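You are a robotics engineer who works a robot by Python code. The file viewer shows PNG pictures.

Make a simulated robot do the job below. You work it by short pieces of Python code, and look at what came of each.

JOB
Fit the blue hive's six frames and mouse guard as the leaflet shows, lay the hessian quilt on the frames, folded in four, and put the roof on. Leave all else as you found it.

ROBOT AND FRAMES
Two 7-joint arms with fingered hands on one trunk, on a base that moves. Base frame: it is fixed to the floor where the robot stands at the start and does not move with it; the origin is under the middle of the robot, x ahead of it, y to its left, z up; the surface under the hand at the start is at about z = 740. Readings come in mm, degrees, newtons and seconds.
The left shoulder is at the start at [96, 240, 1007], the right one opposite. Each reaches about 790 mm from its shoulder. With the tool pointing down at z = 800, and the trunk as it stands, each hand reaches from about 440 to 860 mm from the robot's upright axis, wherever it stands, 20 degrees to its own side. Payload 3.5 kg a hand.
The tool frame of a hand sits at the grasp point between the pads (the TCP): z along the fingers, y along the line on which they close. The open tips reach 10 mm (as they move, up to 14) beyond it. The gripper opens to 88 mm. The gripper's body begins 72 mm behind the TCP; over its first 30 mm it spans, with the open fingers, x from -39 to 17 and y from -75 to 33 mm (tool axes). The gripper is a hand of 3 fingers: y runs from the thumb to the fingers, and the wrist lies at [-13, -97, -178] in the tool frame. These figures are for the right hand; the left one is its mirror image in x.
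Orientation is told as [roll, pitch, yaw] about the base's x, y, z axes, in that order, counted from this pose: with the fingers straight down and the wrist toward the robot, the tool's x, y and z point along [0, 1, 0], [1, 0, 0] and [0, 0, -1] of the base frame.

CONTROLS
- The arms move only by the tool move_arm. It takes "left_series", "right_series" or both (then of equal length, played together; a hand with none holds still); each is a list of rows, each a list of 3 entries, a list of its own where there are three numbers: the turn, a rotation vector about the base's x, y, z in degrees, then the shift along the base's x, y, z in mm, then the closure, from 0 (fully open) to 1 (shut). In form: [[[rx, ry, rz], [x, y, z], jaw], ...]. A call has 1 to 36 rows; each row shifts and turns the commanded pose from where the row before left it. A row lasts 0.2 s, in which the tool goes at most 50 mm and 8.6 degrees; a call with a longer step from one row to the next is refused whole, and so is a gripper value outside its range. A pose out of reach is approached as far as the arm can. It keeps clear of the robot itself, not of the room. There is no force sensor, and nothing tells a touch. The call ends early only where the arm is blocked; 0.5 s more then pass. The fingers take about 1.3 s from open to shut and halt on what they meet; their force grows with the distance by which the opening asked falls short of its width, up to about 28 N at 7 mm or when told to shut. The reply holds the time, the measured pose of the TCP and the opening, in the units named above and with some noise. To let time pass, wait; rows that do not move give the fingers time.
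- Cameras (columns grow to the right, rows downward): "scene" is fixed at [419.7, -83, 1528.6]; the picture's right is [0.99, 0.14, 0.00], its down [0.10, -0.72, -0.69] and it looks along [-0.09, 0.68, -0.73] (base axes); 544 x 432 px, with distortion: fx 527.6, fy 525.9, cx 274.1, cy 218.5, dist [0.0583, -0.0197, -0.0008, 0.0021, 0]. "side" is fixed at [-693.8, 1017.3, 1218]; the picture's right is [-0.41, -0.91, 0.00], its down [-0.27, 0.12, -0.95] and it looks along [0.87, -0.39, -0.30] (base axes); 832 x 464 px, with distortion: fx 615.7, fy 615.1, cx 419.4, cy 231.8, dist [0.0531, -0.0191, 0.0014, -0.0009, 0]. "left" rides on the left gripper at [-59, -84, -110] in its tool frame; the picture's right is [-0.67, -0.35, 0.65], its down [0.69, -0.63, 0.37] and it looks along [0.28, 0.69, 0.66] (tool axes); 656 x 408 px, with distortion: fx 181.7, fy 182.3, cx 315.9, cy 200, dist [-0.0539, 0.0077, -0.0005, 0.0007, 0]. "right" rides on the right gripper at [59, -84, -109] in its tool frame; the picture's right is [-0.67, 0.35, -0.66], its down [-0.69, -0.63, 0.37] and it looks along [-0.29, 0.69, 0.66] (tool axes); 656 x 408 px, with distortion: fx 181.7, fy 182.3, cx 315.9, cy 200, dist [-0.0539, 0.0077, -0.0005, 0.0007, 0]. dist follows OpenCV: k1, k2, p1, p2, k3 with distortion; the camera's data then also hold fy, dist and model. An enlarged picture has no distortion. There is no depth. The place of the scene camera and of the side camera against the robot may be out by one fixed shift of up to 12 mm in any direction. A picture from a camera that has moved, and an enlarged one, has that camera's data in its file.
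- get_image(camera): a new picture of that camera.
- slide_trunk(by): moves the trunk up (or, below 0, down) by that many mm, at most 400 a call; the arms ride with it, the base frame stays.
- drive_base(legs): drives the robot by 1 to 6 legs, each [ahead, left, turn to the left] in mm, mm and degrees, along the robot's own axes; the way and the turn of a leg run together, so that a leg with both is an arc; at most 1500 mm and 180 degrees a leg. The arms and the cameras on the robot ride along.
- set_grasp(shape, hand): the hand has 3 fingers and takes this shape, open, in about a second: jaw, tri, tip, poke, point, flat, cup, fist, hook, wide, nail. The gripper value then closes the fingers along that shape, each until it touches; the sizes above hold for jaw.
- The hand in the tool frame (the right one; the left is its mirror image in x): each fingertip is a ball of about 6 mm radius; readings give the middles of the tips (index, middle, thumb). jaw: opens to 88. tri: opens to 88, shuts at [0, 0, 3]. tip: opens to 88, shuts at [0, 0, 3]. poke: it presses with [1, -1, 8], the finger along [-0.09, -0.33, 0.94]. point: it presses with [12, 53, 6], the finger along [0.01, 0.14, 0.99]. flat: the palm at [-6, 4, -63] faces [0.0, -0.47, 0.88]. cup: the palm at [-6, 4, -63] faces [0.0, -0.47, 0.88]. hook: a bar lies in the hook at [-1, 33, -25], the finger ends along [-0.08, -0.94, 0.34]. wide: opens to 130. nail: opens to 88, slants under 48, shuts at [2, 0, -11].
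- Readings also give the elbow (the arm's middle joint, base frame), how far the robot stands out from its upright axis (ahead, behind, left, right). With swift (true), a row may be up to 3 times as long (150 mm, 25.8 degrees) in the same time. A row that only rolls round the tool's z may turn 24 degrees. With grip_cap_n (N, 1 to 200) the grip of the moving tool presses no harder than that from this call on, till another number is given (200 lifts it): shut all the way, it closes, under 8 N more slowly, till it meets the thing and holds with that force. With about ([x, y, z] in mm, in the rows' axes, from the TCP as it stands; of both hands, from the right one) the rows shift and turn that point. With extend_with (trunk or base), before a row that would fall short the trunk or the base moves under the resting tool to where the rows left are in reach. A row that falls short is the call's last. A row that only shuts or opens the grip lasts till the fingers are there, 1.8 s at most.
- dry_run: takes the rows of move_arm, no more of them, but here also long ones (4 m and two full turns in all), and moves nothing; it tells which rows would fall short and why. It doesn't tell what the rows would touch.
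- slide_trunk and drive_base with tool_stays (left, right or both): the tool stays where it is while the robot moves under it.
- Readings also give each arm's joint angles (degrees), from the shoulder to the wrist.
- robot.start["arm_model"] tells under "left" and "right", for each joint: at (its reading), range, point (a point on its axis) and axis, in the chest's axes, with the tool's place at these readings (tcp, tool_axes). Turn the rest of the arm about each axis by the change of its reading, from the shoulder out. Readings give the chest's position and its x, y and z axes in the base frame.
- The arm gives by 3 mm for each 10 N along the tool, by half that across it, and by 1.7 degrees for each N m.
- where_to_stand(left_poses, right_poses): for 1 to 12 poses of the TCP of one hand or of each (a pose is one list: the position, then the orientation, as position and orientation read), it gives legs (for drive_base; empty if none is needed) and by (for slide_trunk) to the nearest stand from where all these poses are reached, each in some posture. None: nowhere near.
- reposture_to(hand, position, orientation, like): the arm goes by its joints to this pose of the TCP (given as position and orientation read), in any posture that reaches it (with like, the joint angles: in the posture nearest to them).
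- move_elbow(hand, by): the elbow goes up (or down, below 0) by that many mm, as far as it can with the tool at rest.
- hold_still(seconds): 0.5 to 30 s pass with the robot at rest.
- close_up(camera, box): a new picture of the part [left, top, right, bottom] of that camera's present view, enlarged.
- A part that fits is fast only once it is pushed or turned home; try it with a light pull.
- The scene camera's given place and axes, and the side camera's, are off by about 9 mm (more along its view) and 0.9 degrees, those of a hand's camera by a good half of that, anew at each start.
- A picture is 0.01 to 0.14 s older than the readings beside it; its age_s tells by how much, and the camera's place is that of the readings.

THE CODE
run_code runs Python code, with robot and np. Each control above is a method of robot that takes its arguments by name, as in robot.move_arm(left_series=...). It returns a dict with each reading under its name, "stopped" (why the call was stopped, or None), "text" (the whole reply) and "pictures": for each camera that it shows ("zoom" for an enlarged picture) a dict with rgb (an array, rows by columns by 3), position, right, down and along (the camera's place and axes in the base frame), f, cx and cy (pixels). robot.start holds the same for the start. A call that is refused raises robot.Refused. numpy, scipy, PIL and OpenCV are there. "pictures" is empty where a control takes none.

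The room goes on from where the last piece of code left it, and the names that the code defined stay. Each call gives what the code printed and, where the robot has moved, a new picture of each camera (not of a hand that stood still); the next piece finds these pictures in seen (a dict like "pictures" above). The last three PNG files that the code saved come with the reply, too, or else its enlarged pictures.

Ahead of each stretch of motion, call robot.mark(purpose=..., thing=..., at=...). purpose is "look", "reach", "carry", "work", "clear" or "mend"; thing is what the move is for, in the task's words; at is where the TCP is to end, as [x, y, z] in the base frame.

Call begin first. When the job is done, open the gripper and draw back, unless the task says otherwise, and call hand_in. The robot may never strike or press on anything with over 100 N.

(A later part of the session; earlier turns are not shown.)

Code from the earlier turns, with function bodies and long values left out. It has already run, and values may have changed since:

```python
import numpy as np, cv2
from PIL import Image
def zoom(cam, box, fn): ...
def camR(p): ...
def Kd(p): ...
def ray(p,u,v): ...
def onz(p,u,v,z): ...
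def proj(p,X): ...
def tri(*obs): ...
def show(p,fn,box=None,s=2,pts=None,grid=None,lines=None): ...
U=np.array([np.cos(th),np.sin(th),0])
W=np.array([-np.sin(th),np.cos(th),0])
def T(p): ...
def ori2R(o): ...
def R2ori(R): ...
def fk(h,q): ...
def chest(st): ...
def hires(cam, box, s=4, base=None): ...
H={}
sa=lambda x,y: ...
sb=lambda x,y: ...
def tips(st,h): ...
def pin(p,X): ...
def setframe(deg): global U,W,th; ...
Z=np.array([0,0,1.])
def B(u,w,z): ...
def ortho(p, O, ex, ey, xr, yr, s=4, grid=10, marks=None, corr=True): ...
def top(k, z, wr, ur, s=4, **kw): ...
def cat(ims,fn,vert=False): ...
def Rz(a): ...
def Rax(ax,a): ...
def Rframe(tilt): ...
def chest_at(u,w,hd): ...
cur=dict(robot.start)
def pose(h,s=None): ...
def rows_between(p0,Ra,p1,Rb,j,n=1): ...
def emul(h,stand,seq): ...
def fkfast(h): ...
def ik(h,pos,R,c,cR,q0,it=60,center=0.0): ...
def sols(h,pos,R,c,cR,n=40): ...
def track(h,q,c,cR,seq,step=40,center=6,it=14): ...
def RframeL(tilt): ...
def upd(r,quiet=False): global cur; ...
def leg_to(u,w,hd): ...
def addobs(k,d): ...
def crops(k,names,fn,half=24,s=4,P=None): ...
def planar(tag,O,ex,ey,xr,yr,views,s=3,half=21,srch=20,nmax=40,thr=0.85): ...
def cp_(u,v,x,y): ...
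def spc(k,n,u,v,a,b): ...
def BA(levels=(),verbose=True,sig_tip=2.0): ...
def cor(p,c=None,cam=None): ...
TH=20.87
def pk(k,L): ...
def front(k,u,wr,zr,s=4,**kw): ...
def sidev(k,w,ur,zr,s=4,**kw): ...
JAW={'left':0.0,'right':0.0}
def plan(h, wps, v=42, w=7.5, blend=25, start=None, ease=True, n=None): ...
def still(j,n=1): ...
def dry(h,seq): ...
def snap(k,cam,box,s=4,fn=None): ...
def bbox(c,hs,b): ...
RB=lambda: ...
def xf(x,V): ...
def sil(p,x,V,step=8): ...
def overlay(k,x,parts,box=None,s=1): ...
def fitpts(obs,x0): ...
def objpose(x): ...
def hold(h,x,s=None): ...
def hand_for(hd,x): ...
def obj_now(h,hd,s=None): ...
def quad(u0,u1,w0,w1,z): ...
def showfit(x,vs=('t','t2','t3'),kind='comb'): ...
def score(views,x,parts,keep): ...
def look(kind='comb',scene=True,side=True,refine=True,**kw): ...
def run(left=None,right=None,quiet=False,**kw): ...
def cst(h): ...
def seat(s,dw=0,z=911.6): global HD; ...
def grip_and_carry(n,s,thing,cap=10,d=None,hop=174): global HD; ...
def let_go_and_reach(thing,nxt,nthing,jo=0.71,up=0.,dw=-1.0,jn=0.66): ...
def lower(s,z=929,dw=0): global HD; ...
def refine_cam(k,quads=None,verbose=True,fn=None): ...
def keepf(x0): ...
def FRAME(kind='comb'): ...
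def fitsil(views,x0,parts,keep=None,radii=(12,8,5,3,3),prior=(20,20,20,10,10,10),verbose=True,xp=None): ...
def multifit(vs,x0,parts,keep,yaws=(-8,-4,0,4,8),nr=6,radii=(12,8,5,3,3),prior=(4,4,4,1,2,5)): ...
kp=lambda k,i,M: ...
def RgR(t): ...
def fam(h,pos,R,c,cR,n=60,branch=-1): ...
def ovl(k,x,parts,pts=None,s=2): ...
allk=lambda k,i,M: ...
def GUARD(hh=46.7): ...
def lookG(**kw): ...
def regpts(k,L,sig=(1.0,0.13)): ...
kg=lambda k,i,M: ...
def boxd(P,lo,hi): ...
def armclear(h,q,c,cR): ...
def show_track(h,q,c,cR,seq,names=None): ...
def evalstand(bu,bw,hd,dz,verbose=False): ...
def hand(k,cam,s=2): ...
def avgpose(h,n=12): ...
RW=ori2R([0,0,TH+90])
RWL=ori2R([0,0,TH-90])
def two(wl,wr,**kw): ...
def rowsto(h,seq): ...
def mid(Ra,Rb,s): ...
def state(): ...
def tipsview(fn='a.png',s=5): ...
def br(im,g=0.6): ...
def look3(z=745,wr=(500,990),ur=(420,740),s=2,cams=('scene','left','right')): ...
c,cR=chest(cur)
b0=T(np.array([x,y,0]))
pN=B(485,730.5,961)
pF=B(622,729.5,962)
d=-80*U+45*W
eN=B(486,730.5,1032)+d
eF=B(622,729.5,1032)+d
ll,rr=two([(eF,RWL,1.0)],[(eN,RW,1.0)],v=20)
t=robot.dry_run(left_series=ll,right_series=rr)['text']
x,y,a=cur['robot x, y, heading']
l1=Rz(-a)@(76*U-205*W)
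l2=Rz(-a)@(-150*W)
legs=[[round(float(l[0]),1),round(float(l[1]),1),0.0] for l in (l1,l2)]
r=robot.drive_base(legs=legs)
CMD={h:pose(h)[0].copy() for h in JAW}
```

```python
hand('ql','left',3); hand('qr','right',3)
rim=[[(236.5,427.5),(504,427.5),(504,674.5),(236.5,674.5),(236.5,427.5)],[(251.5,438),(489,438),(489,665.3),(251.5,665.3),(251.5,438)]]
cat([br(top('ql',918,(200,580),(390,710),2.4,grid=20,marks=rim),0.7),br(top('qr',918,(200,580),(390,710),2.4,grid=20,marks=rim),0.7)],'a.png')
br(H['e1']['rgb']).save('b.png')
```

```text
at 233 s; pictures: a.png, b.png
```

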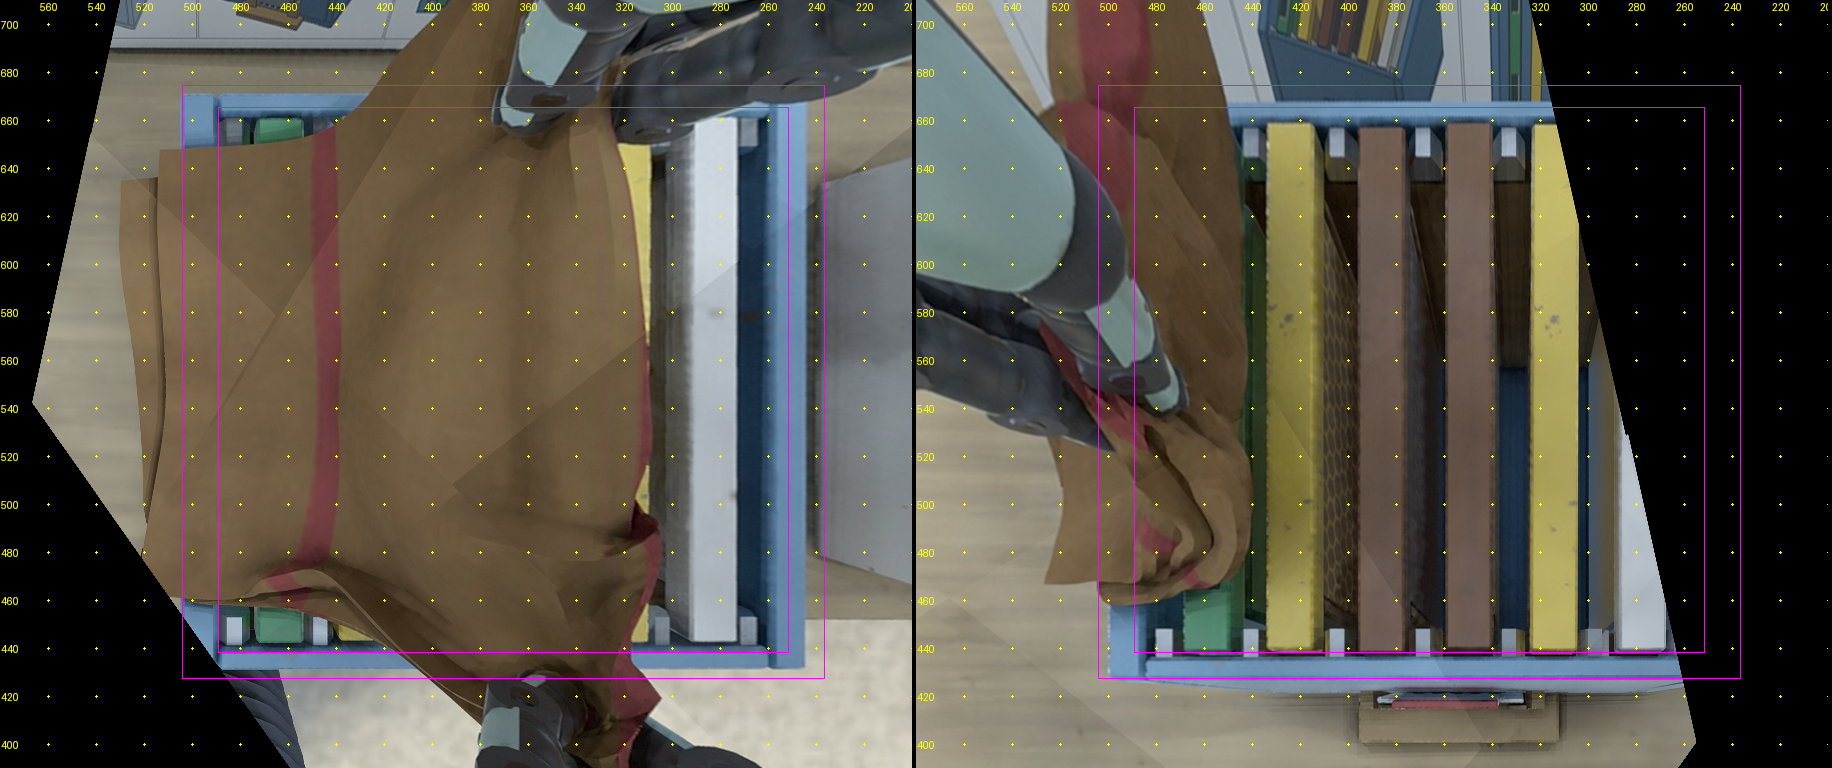

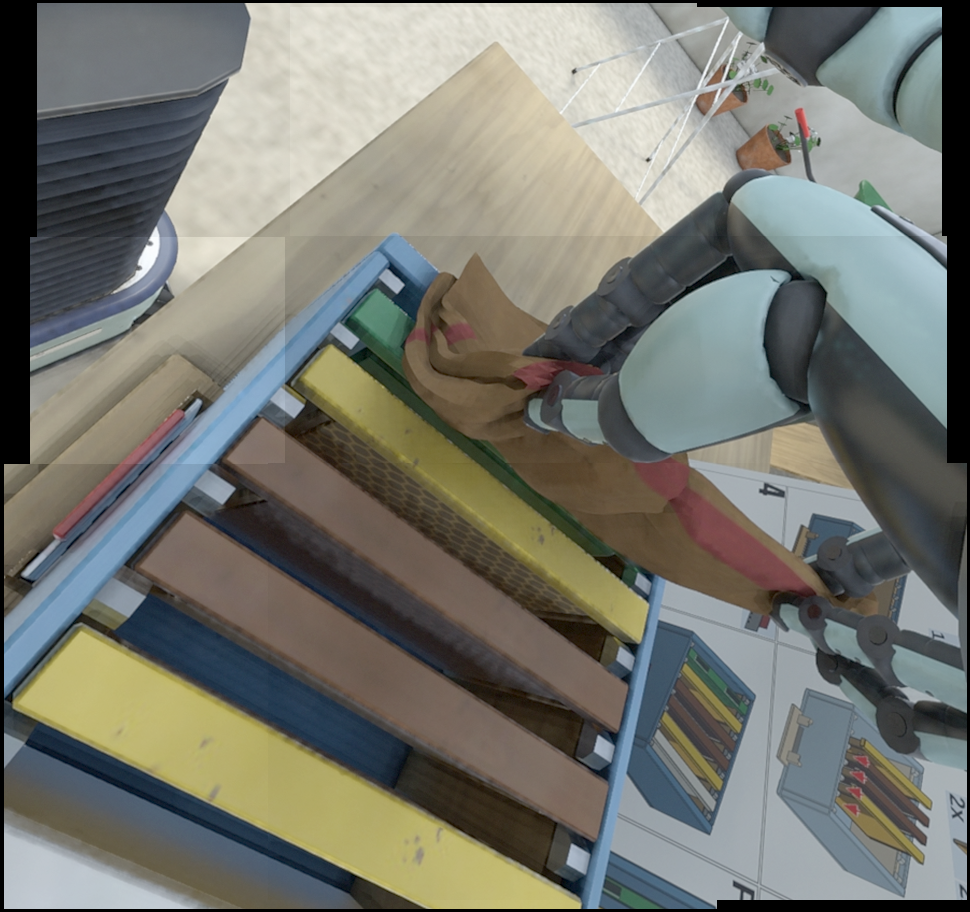

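```python
c,cR=chest(cur)
for tl in (20,30):
    RWt=Rax(U,tl)@RW; RWLt=Rax(U,tl)@RWL
    sR=[(B(481,350,975),mid(RW,RWt,.5)),(B(481,288,932),RWt),(B(481,255,945),RWt),(B(470,220,990),RWt)]
    sL=[(B(617,350,975),mid(RWL,RWLt,.5)),(B(617,288,932),RWLt),(B(617,270,945),RWLt),(B(600,290,990),RWL)]
    show_track('right',cur['right_joint angles'],c,cR,sR); show_track('left',cur['left_joint angles'],c,cR,sL)
    print(dry('right',sR)); print(dry('left',sL))
```

```text
r 0 [87, 52, -33, 95, 152, -107, -8] e0.0 mg11(J5) hive fa170 hd144 elb [285, 91, 986]
   r 1 [73, 53, -23, 91, 158, -110, -19] e0.0 mg6(J5) hive fa163 hd93 elb [246, 73, 934]
   r 2 [71, 48, -11, 86, 162, -128, -8] e0.8 mg2(J5) hive fa173 hd110 elb [256, 85, 918]
   r 3 [71, 55, -10, 81, 162, -124, -11] e45.6 mg2(J5) hive fa222 hd154 elb [234, 63, 939]
   l 0 [113, 28, -53, 56, 124, -103, 14] e0.0 mg39(J5) hive fa200 hd151 elb [513, 657, 1066]
   l 1 [123, 2, -51, 9, 116, -106, -3] e11.8 mg7(J4) hive fa169 hd103 elb [428, 533, 1080]
   l 2 [124, 1, -49, 9, 114, -106, -2] e25.5 mg7(J4) hive fa172 hd111 elb [423, 530, 1084]
   l 3 [128, 4, -27, 4, 106, -102, -11] e27.1 mg2(J4) hive fa207 hd169 elb [428, 546, 1116]
right hand would fall short: row 4 (row 4: joint 5 at its end (1 is at the shoulder); short by 49.0 mm and 1.0 degrees; another posture of the arm reaches the last pose; with extend_with the robot looks for a place from which the rows are in reach)
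right fingertips at the last pose, as now bent (base frame): [[357.0, 373.0, 987.0], [369.0, 382.0, 987.0], [368.0, 368.0, 984.0]]
left hand would fall short: row 2, 3, 4 (row 2: the arm is stretched; short by 18.0 mm and 2.0 degrees; another posture of the arm reaches the last pose; with extend_with the robot looks for a place from which the rows are in reach)
left fingertips at the last pose, as now bent (base frame): [[454.0, 477.0, 985.0], [468.0, 487.0, 987.0], [454.0, 490.0, 986.0]]
   r 0 [84, 51, -29, 95, 153, -105, -9] e0.0 mg11(J5) hive fa162 hd140 elb [281, 91, 969]
   r 1 [67, 49, -16, 88, 161, -111, -21] e0.0 mg3(J5) hive fa155 hd84 elb [242, 82, 902]
   r 2 [66, 41, 0, 83, 162, -131, -5] e13.1 mg2(J5) hive fa162 hd101 elb [257, 106, 879]
   r 3 [67, 45, 4, 82, 162, -131, -3] e43.4 mg2(J5) hive fa198 hd147 elb [248, 89, 896]
   l 0 [116, 25, -55, 50, 127, -109, 15] e0.0 mg37(J5) hive fa201 hd151 elb [504, 638, 1076]
   l 1 [120, 6, -56, 25, 118, -116, 11] e36.4 mg22(J4) hive fa161 hd95 elb [448, 550, 1068]
   l 2 [121, 5, -53, 25, 116, -117, 13] e51.0 mg22(J4) hive fa163 hd103 elb [444, 547, 1071]
   l 3 [109, 18, -36, 53, 109, -101, 13] e29.9 mg41(J2) hive fa165 hd163 elb [499, 617, 1039]
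right hand would fall short: row 3, 4 (row 3: joint 5 at its end (1 is at the shoulder); short by 7.0 mm and 0.0 degrees; another posture of the arm reaches the last pose; with extend_with the robot looks for a place from which the rows are in reach)
right fingertips at the last pose, as now bent (base frame): [[357.0, 373.0, 987.0], [369.0, 382.0, 988.0], [367.0, 369.0, 983.0]]
left hand would fall short: row 2, 3, 4 (row 2: the arm is stretched; short by 40.0 mm and 8.0 degrees; another posture of the arm reaches the last pose; with extend_with the robot looks for a place from which the rows are in reach)
left fingertips at the last pose, as now bent (base frame): [[454.0, 477.0, 985.0], [468.0, 487.0, 987.0], [454.0, 490.0, 986.0]]
at 233 s; pictures: scene, side
```

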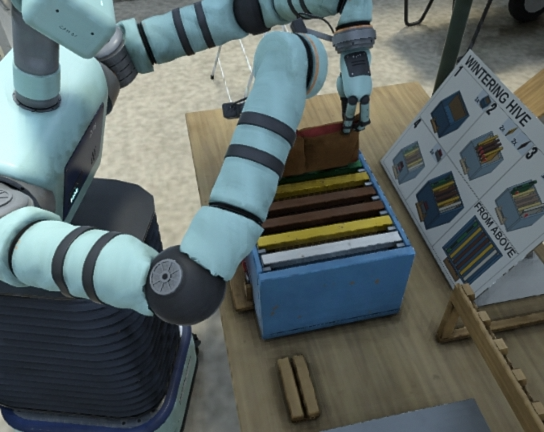

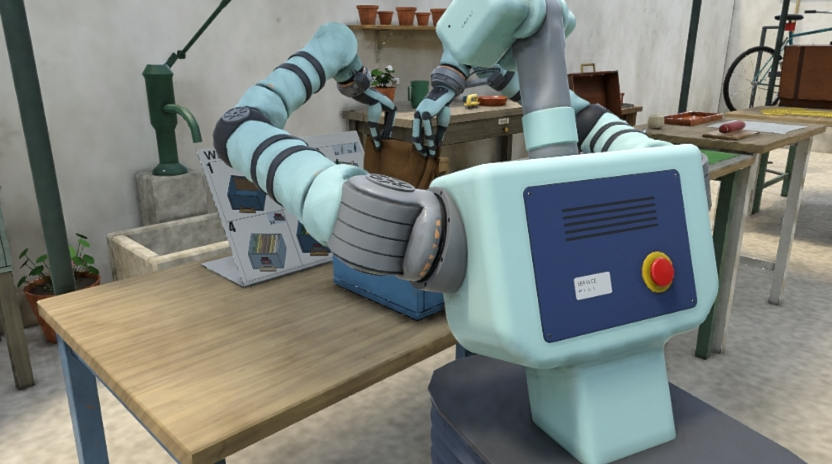

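```python
x,y,a=cur['robot x, y, heading']; b0=T(np.array([x,y,0]))
c2=c-110*W+5*U
RWt=Rax(U,25)@RW; RWLt=Rax(U,25)@RWL
sR=[(pose('right')[0],RW),(B(481,350,975),mid(RW,RWt,.5)),(B(481,288,932),RWt),(B(481,255,945),RWt),(B(470,240,990),RWt)]
sL=[(pose('left')[0],RWL),(B(617,350,975),mid(RWL,RWLt,.5)),(B(617,288,932),RWLt),(B(617,260,945),RWLt),(B(600,290,990),RWL)]
show_track('right',cur['right_joint angles'],c2,cR,sR); show_track('left',cur['left_joint angles'],c2,cR,sL)
l=Rz(-a)@(5*U-110*W); legs=[[round(float(l[0]),1),round(float(l[1]),1),0.0]]
r=robot.drive_base(legs=legs,tool_stays='both'); upd(r); print(r['stopped'])
CMD={h:pose(h)[0].copy() for h in JAW}
state()
```

```text
r 0 [112, 30, -45, 89, 141, -103, 13] e0.0 mg22(J5) hive fa204 hd206 elb [371, 104, 1065]
   r 1 [90, 38, -34, 100, 138, -98, 2] e0.0 mg25(J5) hive fa174 hd142 elb [336, 38, 968]
   r 2 [72, 41, -23, 101, 143, -98, -12] e0.0 mg21(J5) hive fa172 hd89 elb [284, 7, 895]
   r 3 [72, 44, -20, 98, 149, -103, -12] e0.0 mg15(J5) hive fa202 hd108 elb [276, -6, 905]
   r 4 [76, 47, -17, 98, 155, -106, -7] e0.0 mg9(J5) hive fa234 hd155 elb [278, -15, 930]
   l 0 [101, 64, -44, 90, 140, -101, 14] e0.0 mg23(J5) hive fa256 hd205 elb [520, 740, 1067]
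   l 1 [107, 48, -54, 81, 133, -106, 20] e0.0 mg31(J5) hive fa197 hd151 elb [536, 656, 1063]
   l 2 [112, 31, -61, 61, 130, -114, 21] e0.0 mg33(J5) hive fa158 hd106 elb [522, 557, 1062]
   l 3 [115, 24, -59, 50, 129, -116, 19] e0.0 mg34(J5) hive fa157 hd119 elb [507, 521, 1070]
   l 4 [102, 41, -43, 82, 122, -99, 21] e0.0 mg41(J5) hive fa165 hd163 elb [538, 629, 1033]
stopped: None t 235.4
left T [ 614.7  419.1 1031.2] ori [-0.1, -0.1, -69.2] gap 0.1 q [104.1, 65.8, -48.0, 91.0, 141.3, -97.6, 12.8] elb [ 515.2  744.5 1077.6]
right T [ 477.5  417.7 1032. ] ori [0.1, -0.1, 110.8] gap 0.0 q [113.5, 32.4, -47.7, 90.0, 142.6, -99.1, 10.6] elb [ 366.6   98.6 1079.6]
base [ 36.8 471.6] -18.6 chest [ 105.3  447.4 1014.2] [0.9463, 0.0403, -0.3208] [-104.0, 350.0]
None
left cam-tcp [ 617.3  418.8 1031.1] cmd [ 614.7  419.1 1031.2] tips [[608.0, 414.7, 1028.4], [625.8, 418.5, 1029.8], [613.6, 428.2, 1028.5]]
right cam-tcp [ 479.7  416.9 1031.7] cmd [ 477.5  417.7 1032. ] tips [[473.5, 417.4, 1028.6], [488.0, 421.6, 1027.8], [481.2, 408.7, 1028.9]]
at 235 s; pictures: scene, side
```

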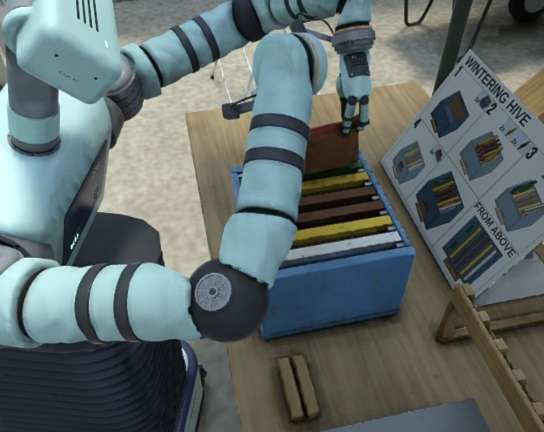

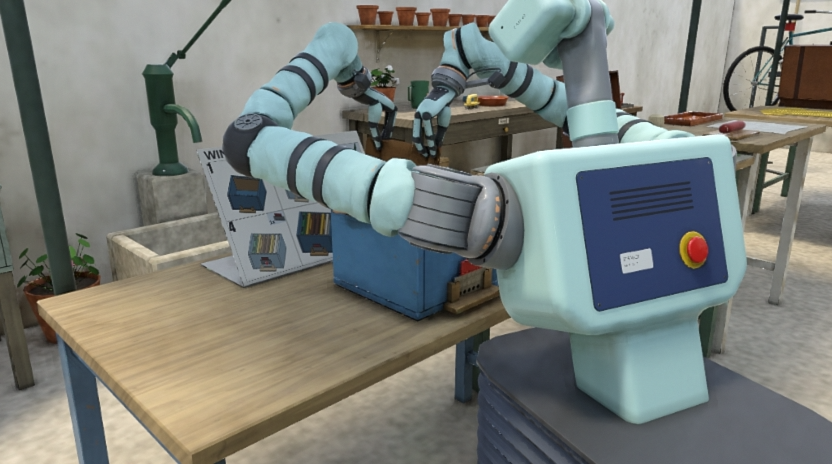

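```python
CMD['left']=B(616,419,1031.3); CMD['right']=B(478.8,417.4,1032)
robot.mark(purpose='carry',thing='hessian quilt',at=B(480,290,932).tolist())
ll,rr=two([(B(617,352,978),mid(RWL,RWLt,.4),1.0),(B(617,290,932),RWLt,1.0)],[(B(480,352,978),mid(RW,RWt,.4),1.0),(B(480,290,932),RWt,1.0)],v=16,blend=20)
t=robot.dry_run(left_series=ll,right_series=rr)['text']; print(len(ll),t)
if 'every row' in t:
    r=run(left=ll,right=rr); state()
    hand('ql','left',3); hand('qr','right',3); snap('qc','scene',[200,100,430,290],4); snap('qs','side',[300,150,500,260],6)
    cat([br(top('ql',918,(200,580),(390,710),2.4,grid=20,marks=rim),0.7),br(top('qc',918,(200,580),(390,710),2.4,grid=20,marks=rim),0.7)],'a.png')
    br(H['qs']['rgb'],0.8).save('b.png')
```

```text
12 every row is in reach
left fingertips at the last pose, as now bent (base frame): [[468.0, 485.0, 926.0], [483.0, 493.0, 930.0], [469.0, 496.0, 932.0]]
right fingertips at the last pose, as now bent (base frame): [[340.0, 441.0, 929.0], [352.0, 450.0, 930.0], [350.0, 437.0, 925.0]]
stopped: None t 238.2 rows 12 chest [ 105.2  446.8 1012.9]
  left T [613.  288.3 932. ] ori [0.6, 24.9, -69.1] gap 0.1 q [115.0, 32.8, -67.4, 63.3, 132.6, -109.2, 20.2] elb [ 521.4  567.8 1076.8] 
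   tips [[-6.7, 4.4, 2.8], [11.1, 0.6, 1.4], [-1.1, -9.1, 2.7]]
  right T [478.4 288.5 931.7] ori [0.1, -24.8, 110.9] gap 0.0 q [74.3, 46.4, -28.8, 102.1, 145.0, -90.6, -16.9] elb [273.3 -11.5 918.8] 
   tips [[4.0, -0.3, 3.4], [-10.5, 3.9, 4.2], [-3.7, -9.0, 3.1]]
left cam-tcp [616.1 289.2 932.8] cmd [615.8 289.5 932. ] tips [[606.4, 285.5, 927.5], [624.1, 288.3, 930.6], [612.0, 297.7, 933.4]]
right cam-tcp [478.7 288.  932.5] cmd [479.5 289.6 931.9] tips [[474.4, 289.7, 928.5], [488.9, 293.8, 929.5], [482.1, 281.6, 925.1]]
at 238 s; pictures: scene, right, left, side, a.png, b.png
```

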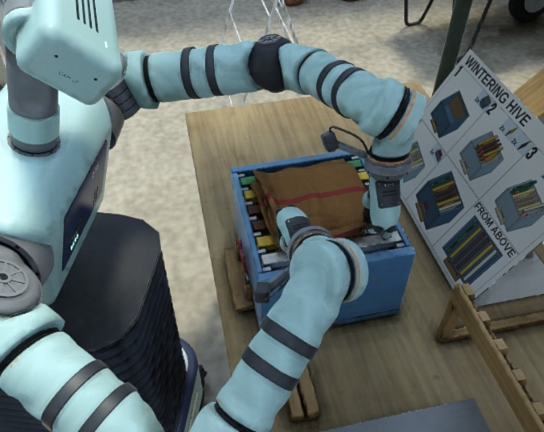

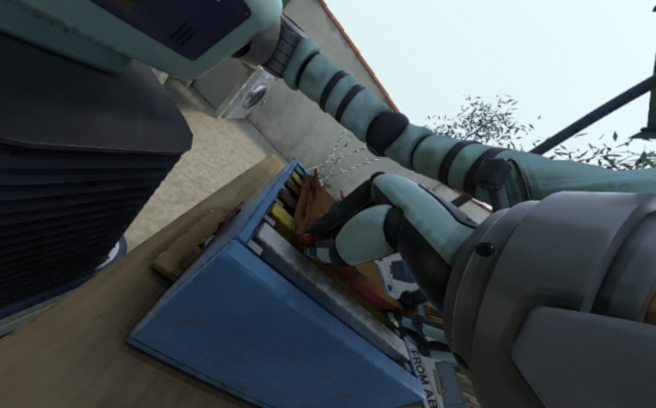

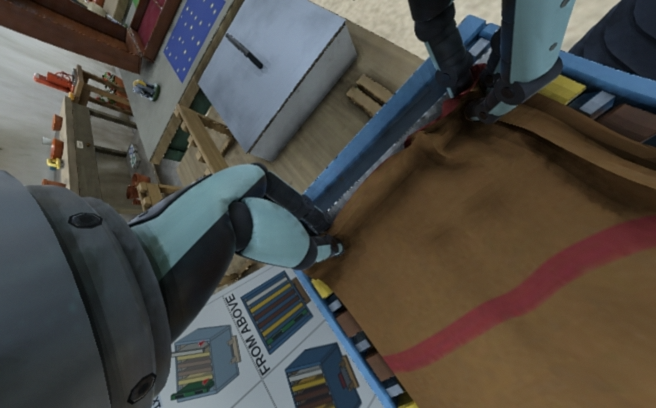

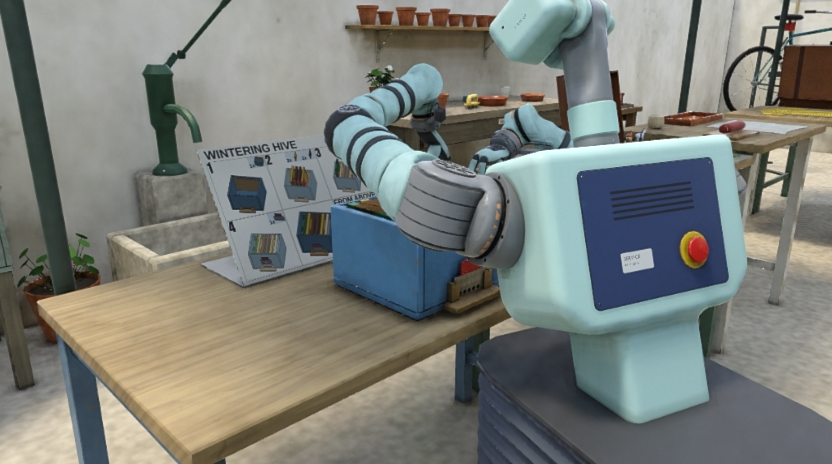

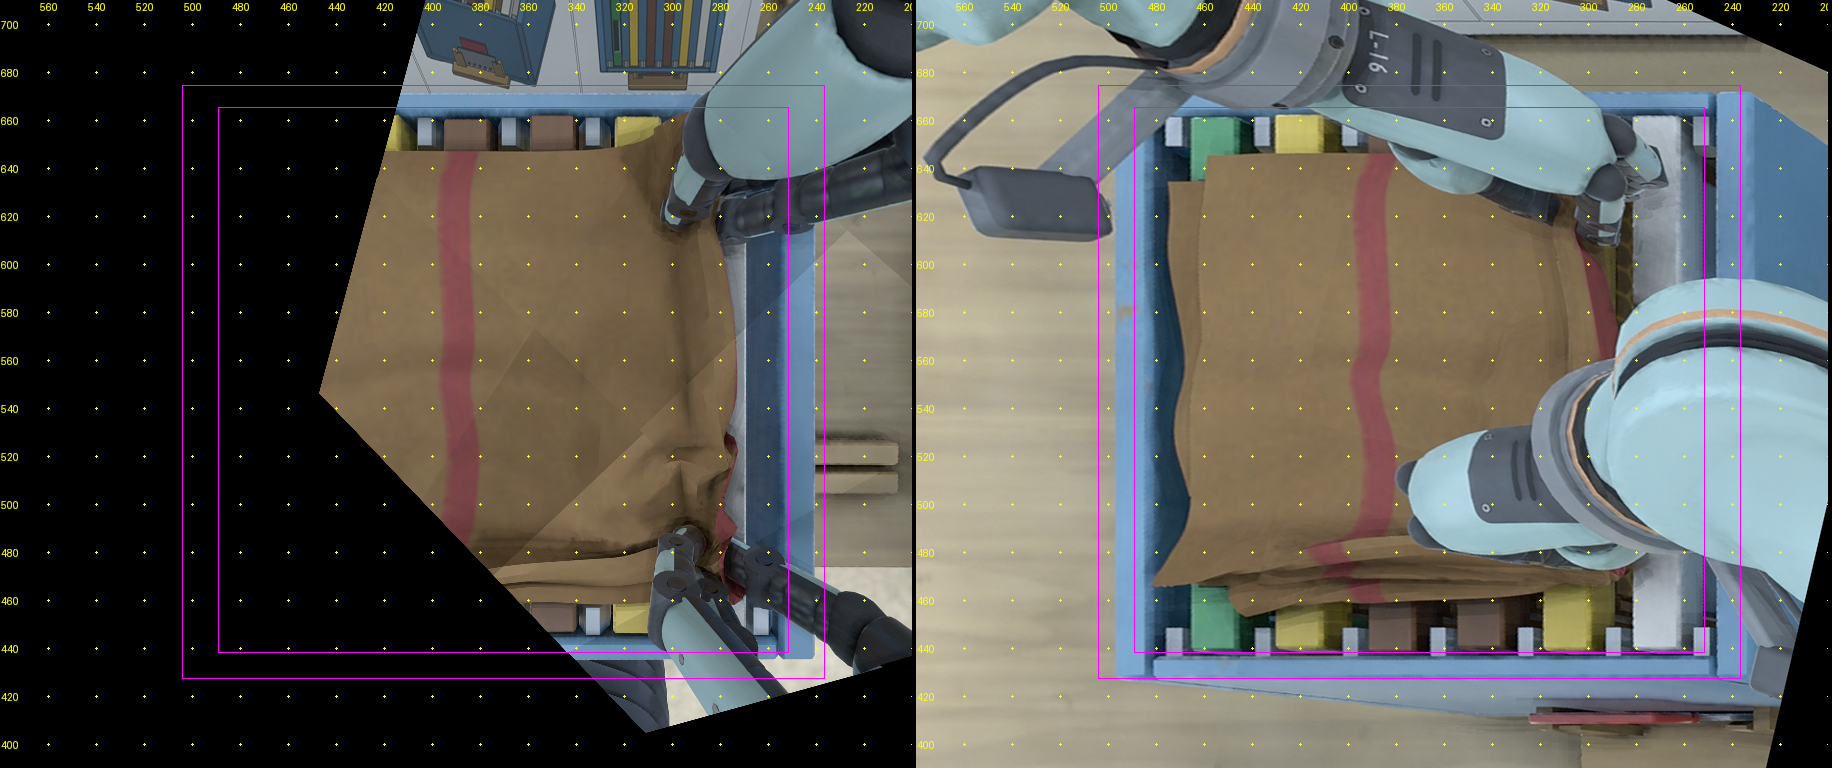

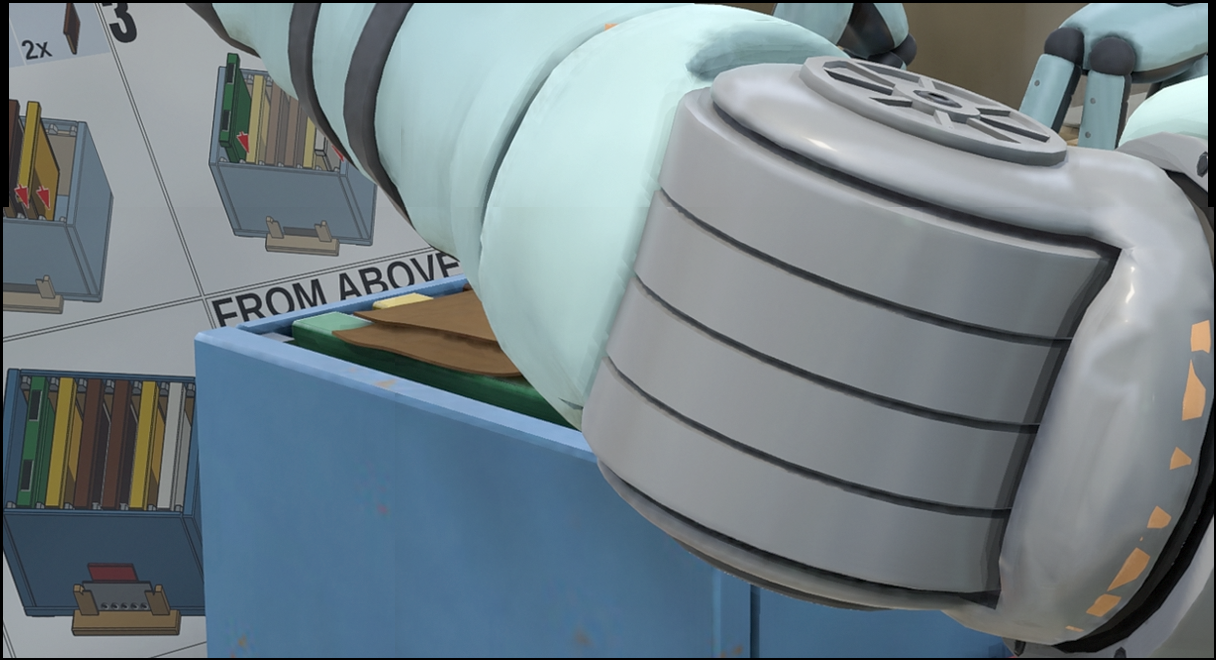

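```python
robot.mark(purpose='clear',thing='hessian quilt',at=B(474,250,975).tolist())
def rel(seq): return [[[0,0,0],(du*U+dw*W+dz*Z).tolist(),j] for du,dw,dz,j in seq]
seq=[(0,-4,2.5,1.0),(0,0,0,0.68),(0,-8,1,0.68),(0,-12,3,0.68),(0,-10,12,0.62),(-2,-4,24,0.55)]
r=run(left=rel(seq),right=rel(seq)); JAW['left']=JAW['right']=0.55
state()
def lookQ():
    hand('ql','left',3); hand('qr','right',3); snap('qc','scene',[200,100,430,290],4)
    cat([br(top('ql',918,(200,580),(390,710),2.4,grid=20,marks=rim),0.7),br(top('qc',918,(200,580),(390,710),2.4,grid=20,marks=rim),0.7)],'a.png')
    snap('e1','right',[200,130,430,400],4); br(H['e1']['rgb'],0.6).save('b.png')
lookQ()
```

```text
stopped: None t 241.0 rows 6 chest [ 105.   446.3 1012.8]
  left T [614.  250.4 974.8] ori [0.0, 25.2, -69.1] gap 38.0 q [122.3, 22.1, -66.2, 43.3, 136.8, -115.9, 16.9] elb [ 488.4  508.7 1101.3] 
   tips [[-5.1, 25.8, 3.1], [9.4, 26.0, 3.1], [0.1, -25.7, 2.3]]
  right T [475.5 251.3 974.3] ori [0.0, -25.3, 110.9] gap 38.1 q [77.8, 51.8, -26.3, 98.9, 154.5, -95.8, -15.7] elb [271.5 -26.5 952. ] 
   tips [[4.7, 26.0, 3.1], [-9.2, 26.2, 2.9], [-0.6, -25.6, 3.0]]
left cam-tcp [614.7 251.  976.1] cmd [613.9 251.2 974.6] tips [[608.9, 228.4, 961.0], [623.4, 228.2, 960.9], [614.1, 274.6, 983.7]]
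right cam-tcp [476.2 249.3 975.7] cmd [476.9 251.5 974.4] tips [[470.8, 276.1, 982.6], [484.7, 276.2, 982.9], [476.1, 229.4, 960.6]]
at 241 s; pictures: scene, right, left, side, a.png, b.png
```

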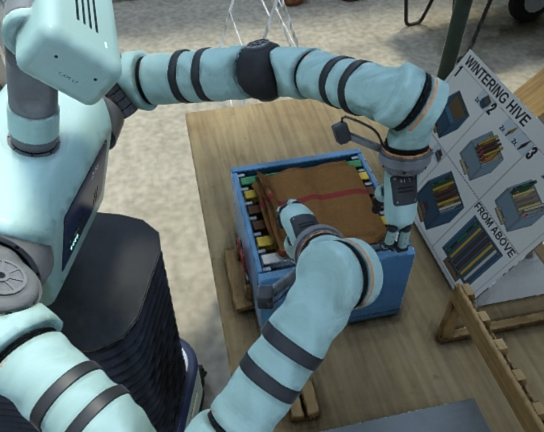

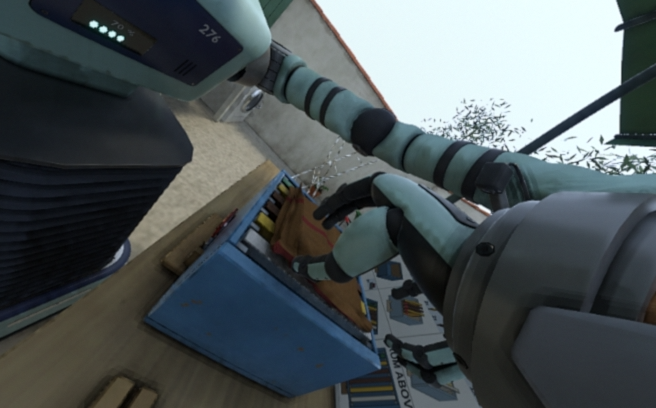

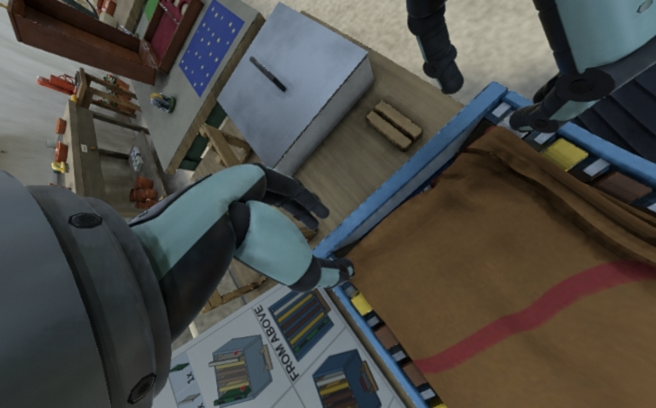

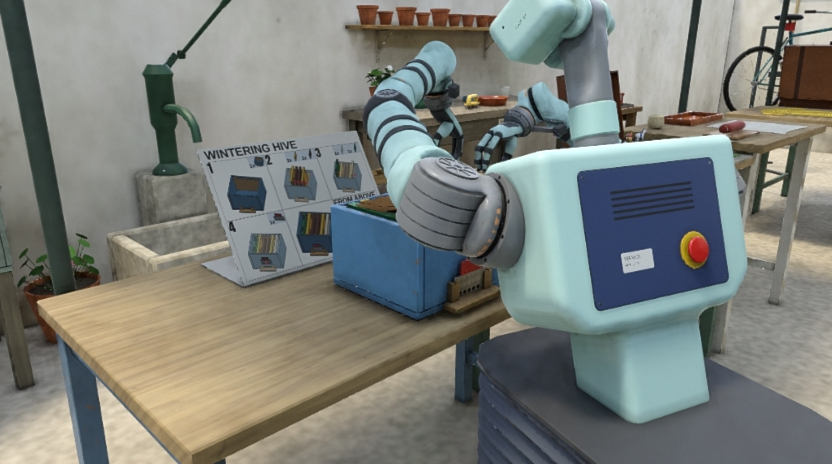

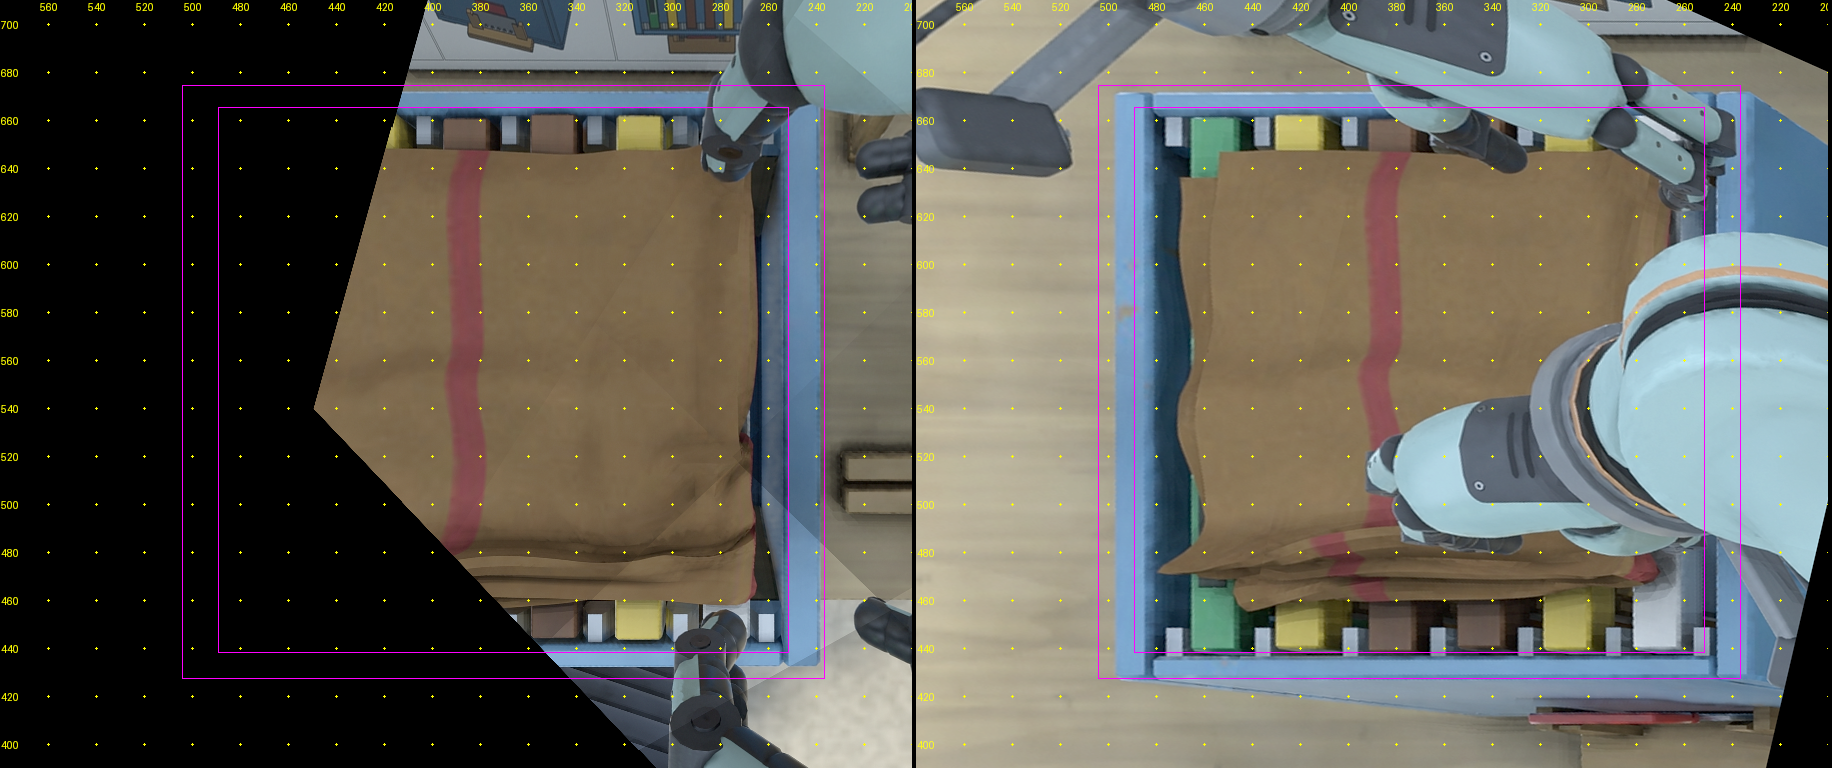

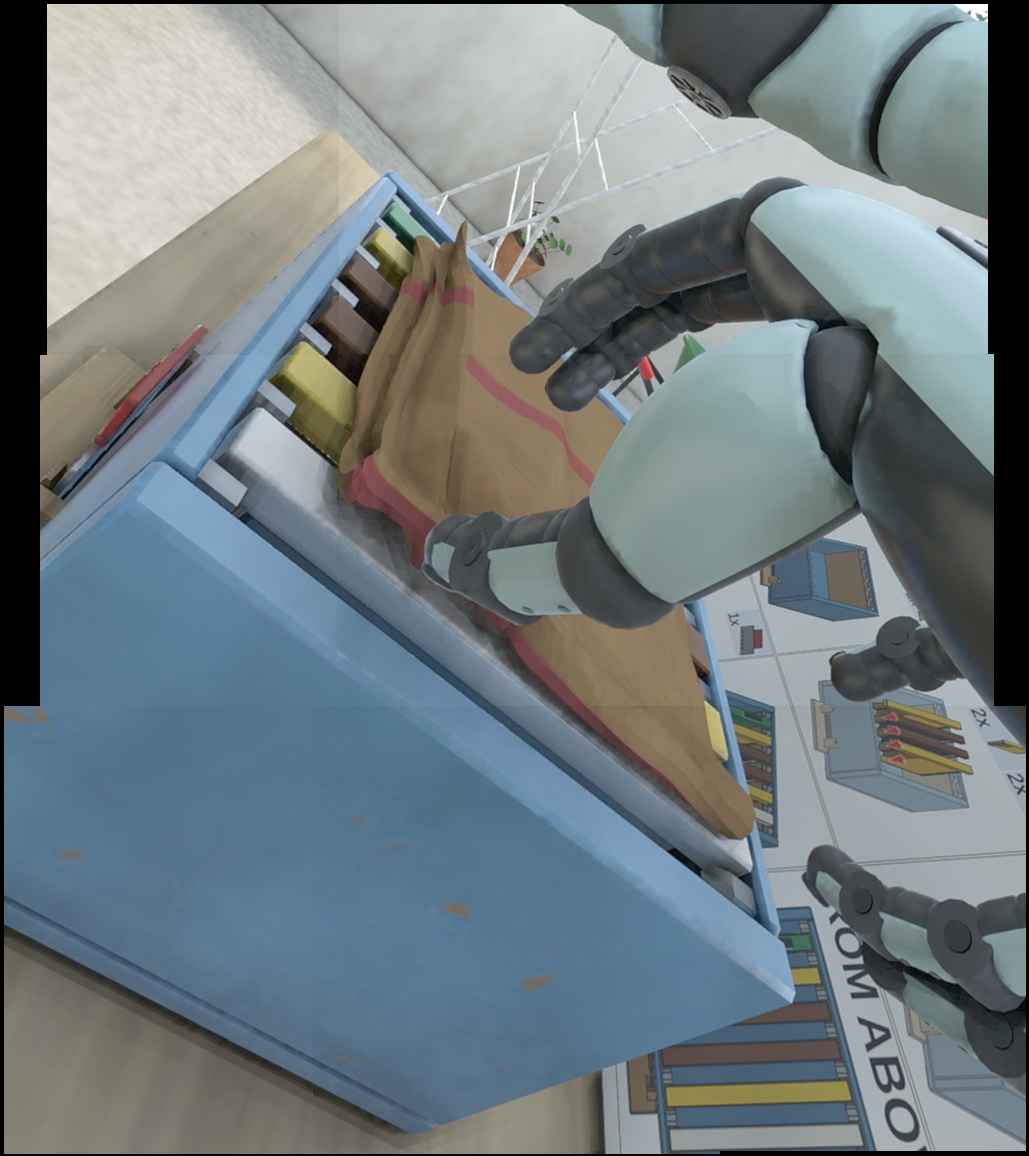

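```python
snap('rl','left',[200,0,390,180],6); Image.fromarray(H['rl']['rgb']).save('a.png')
snap('rs','scene',[300,385,520,432],6)
rf=[[(38,415),(37,693),(-264,694),(-263,416),(38,415)]]
cat([top('rl',817,(-300,80),(380,730),2.4,grid=20,marks=rf),top('rs',817,(-300,80),(380,730),2.4,grid=20,marks=rf)],'b.png')
front('rl',553,(-200,-20),(800,880),6,grid=10).save('c.png')
print(T(cor(H['rl'])['position']))
print([k for k in H])
```

```text
[ 560.   274.6 1107. ]
['sc0', 'sd0', 'l0', 'r0', 'r1', 'l1', 'sd1', 'r2', 'l2', 'r3', 'sc3', 't', 'r4', 't2', 't3', 'g1', 'sc5', 'l5', 'g2', 'g3', 'g4', 'qs', 'qc', 'qr', 'ql', 'tr', 'tl', 'e1', 'e2', 'rl', 'rs']
at 241 s; pictures: a.png, b.png, c.png
```

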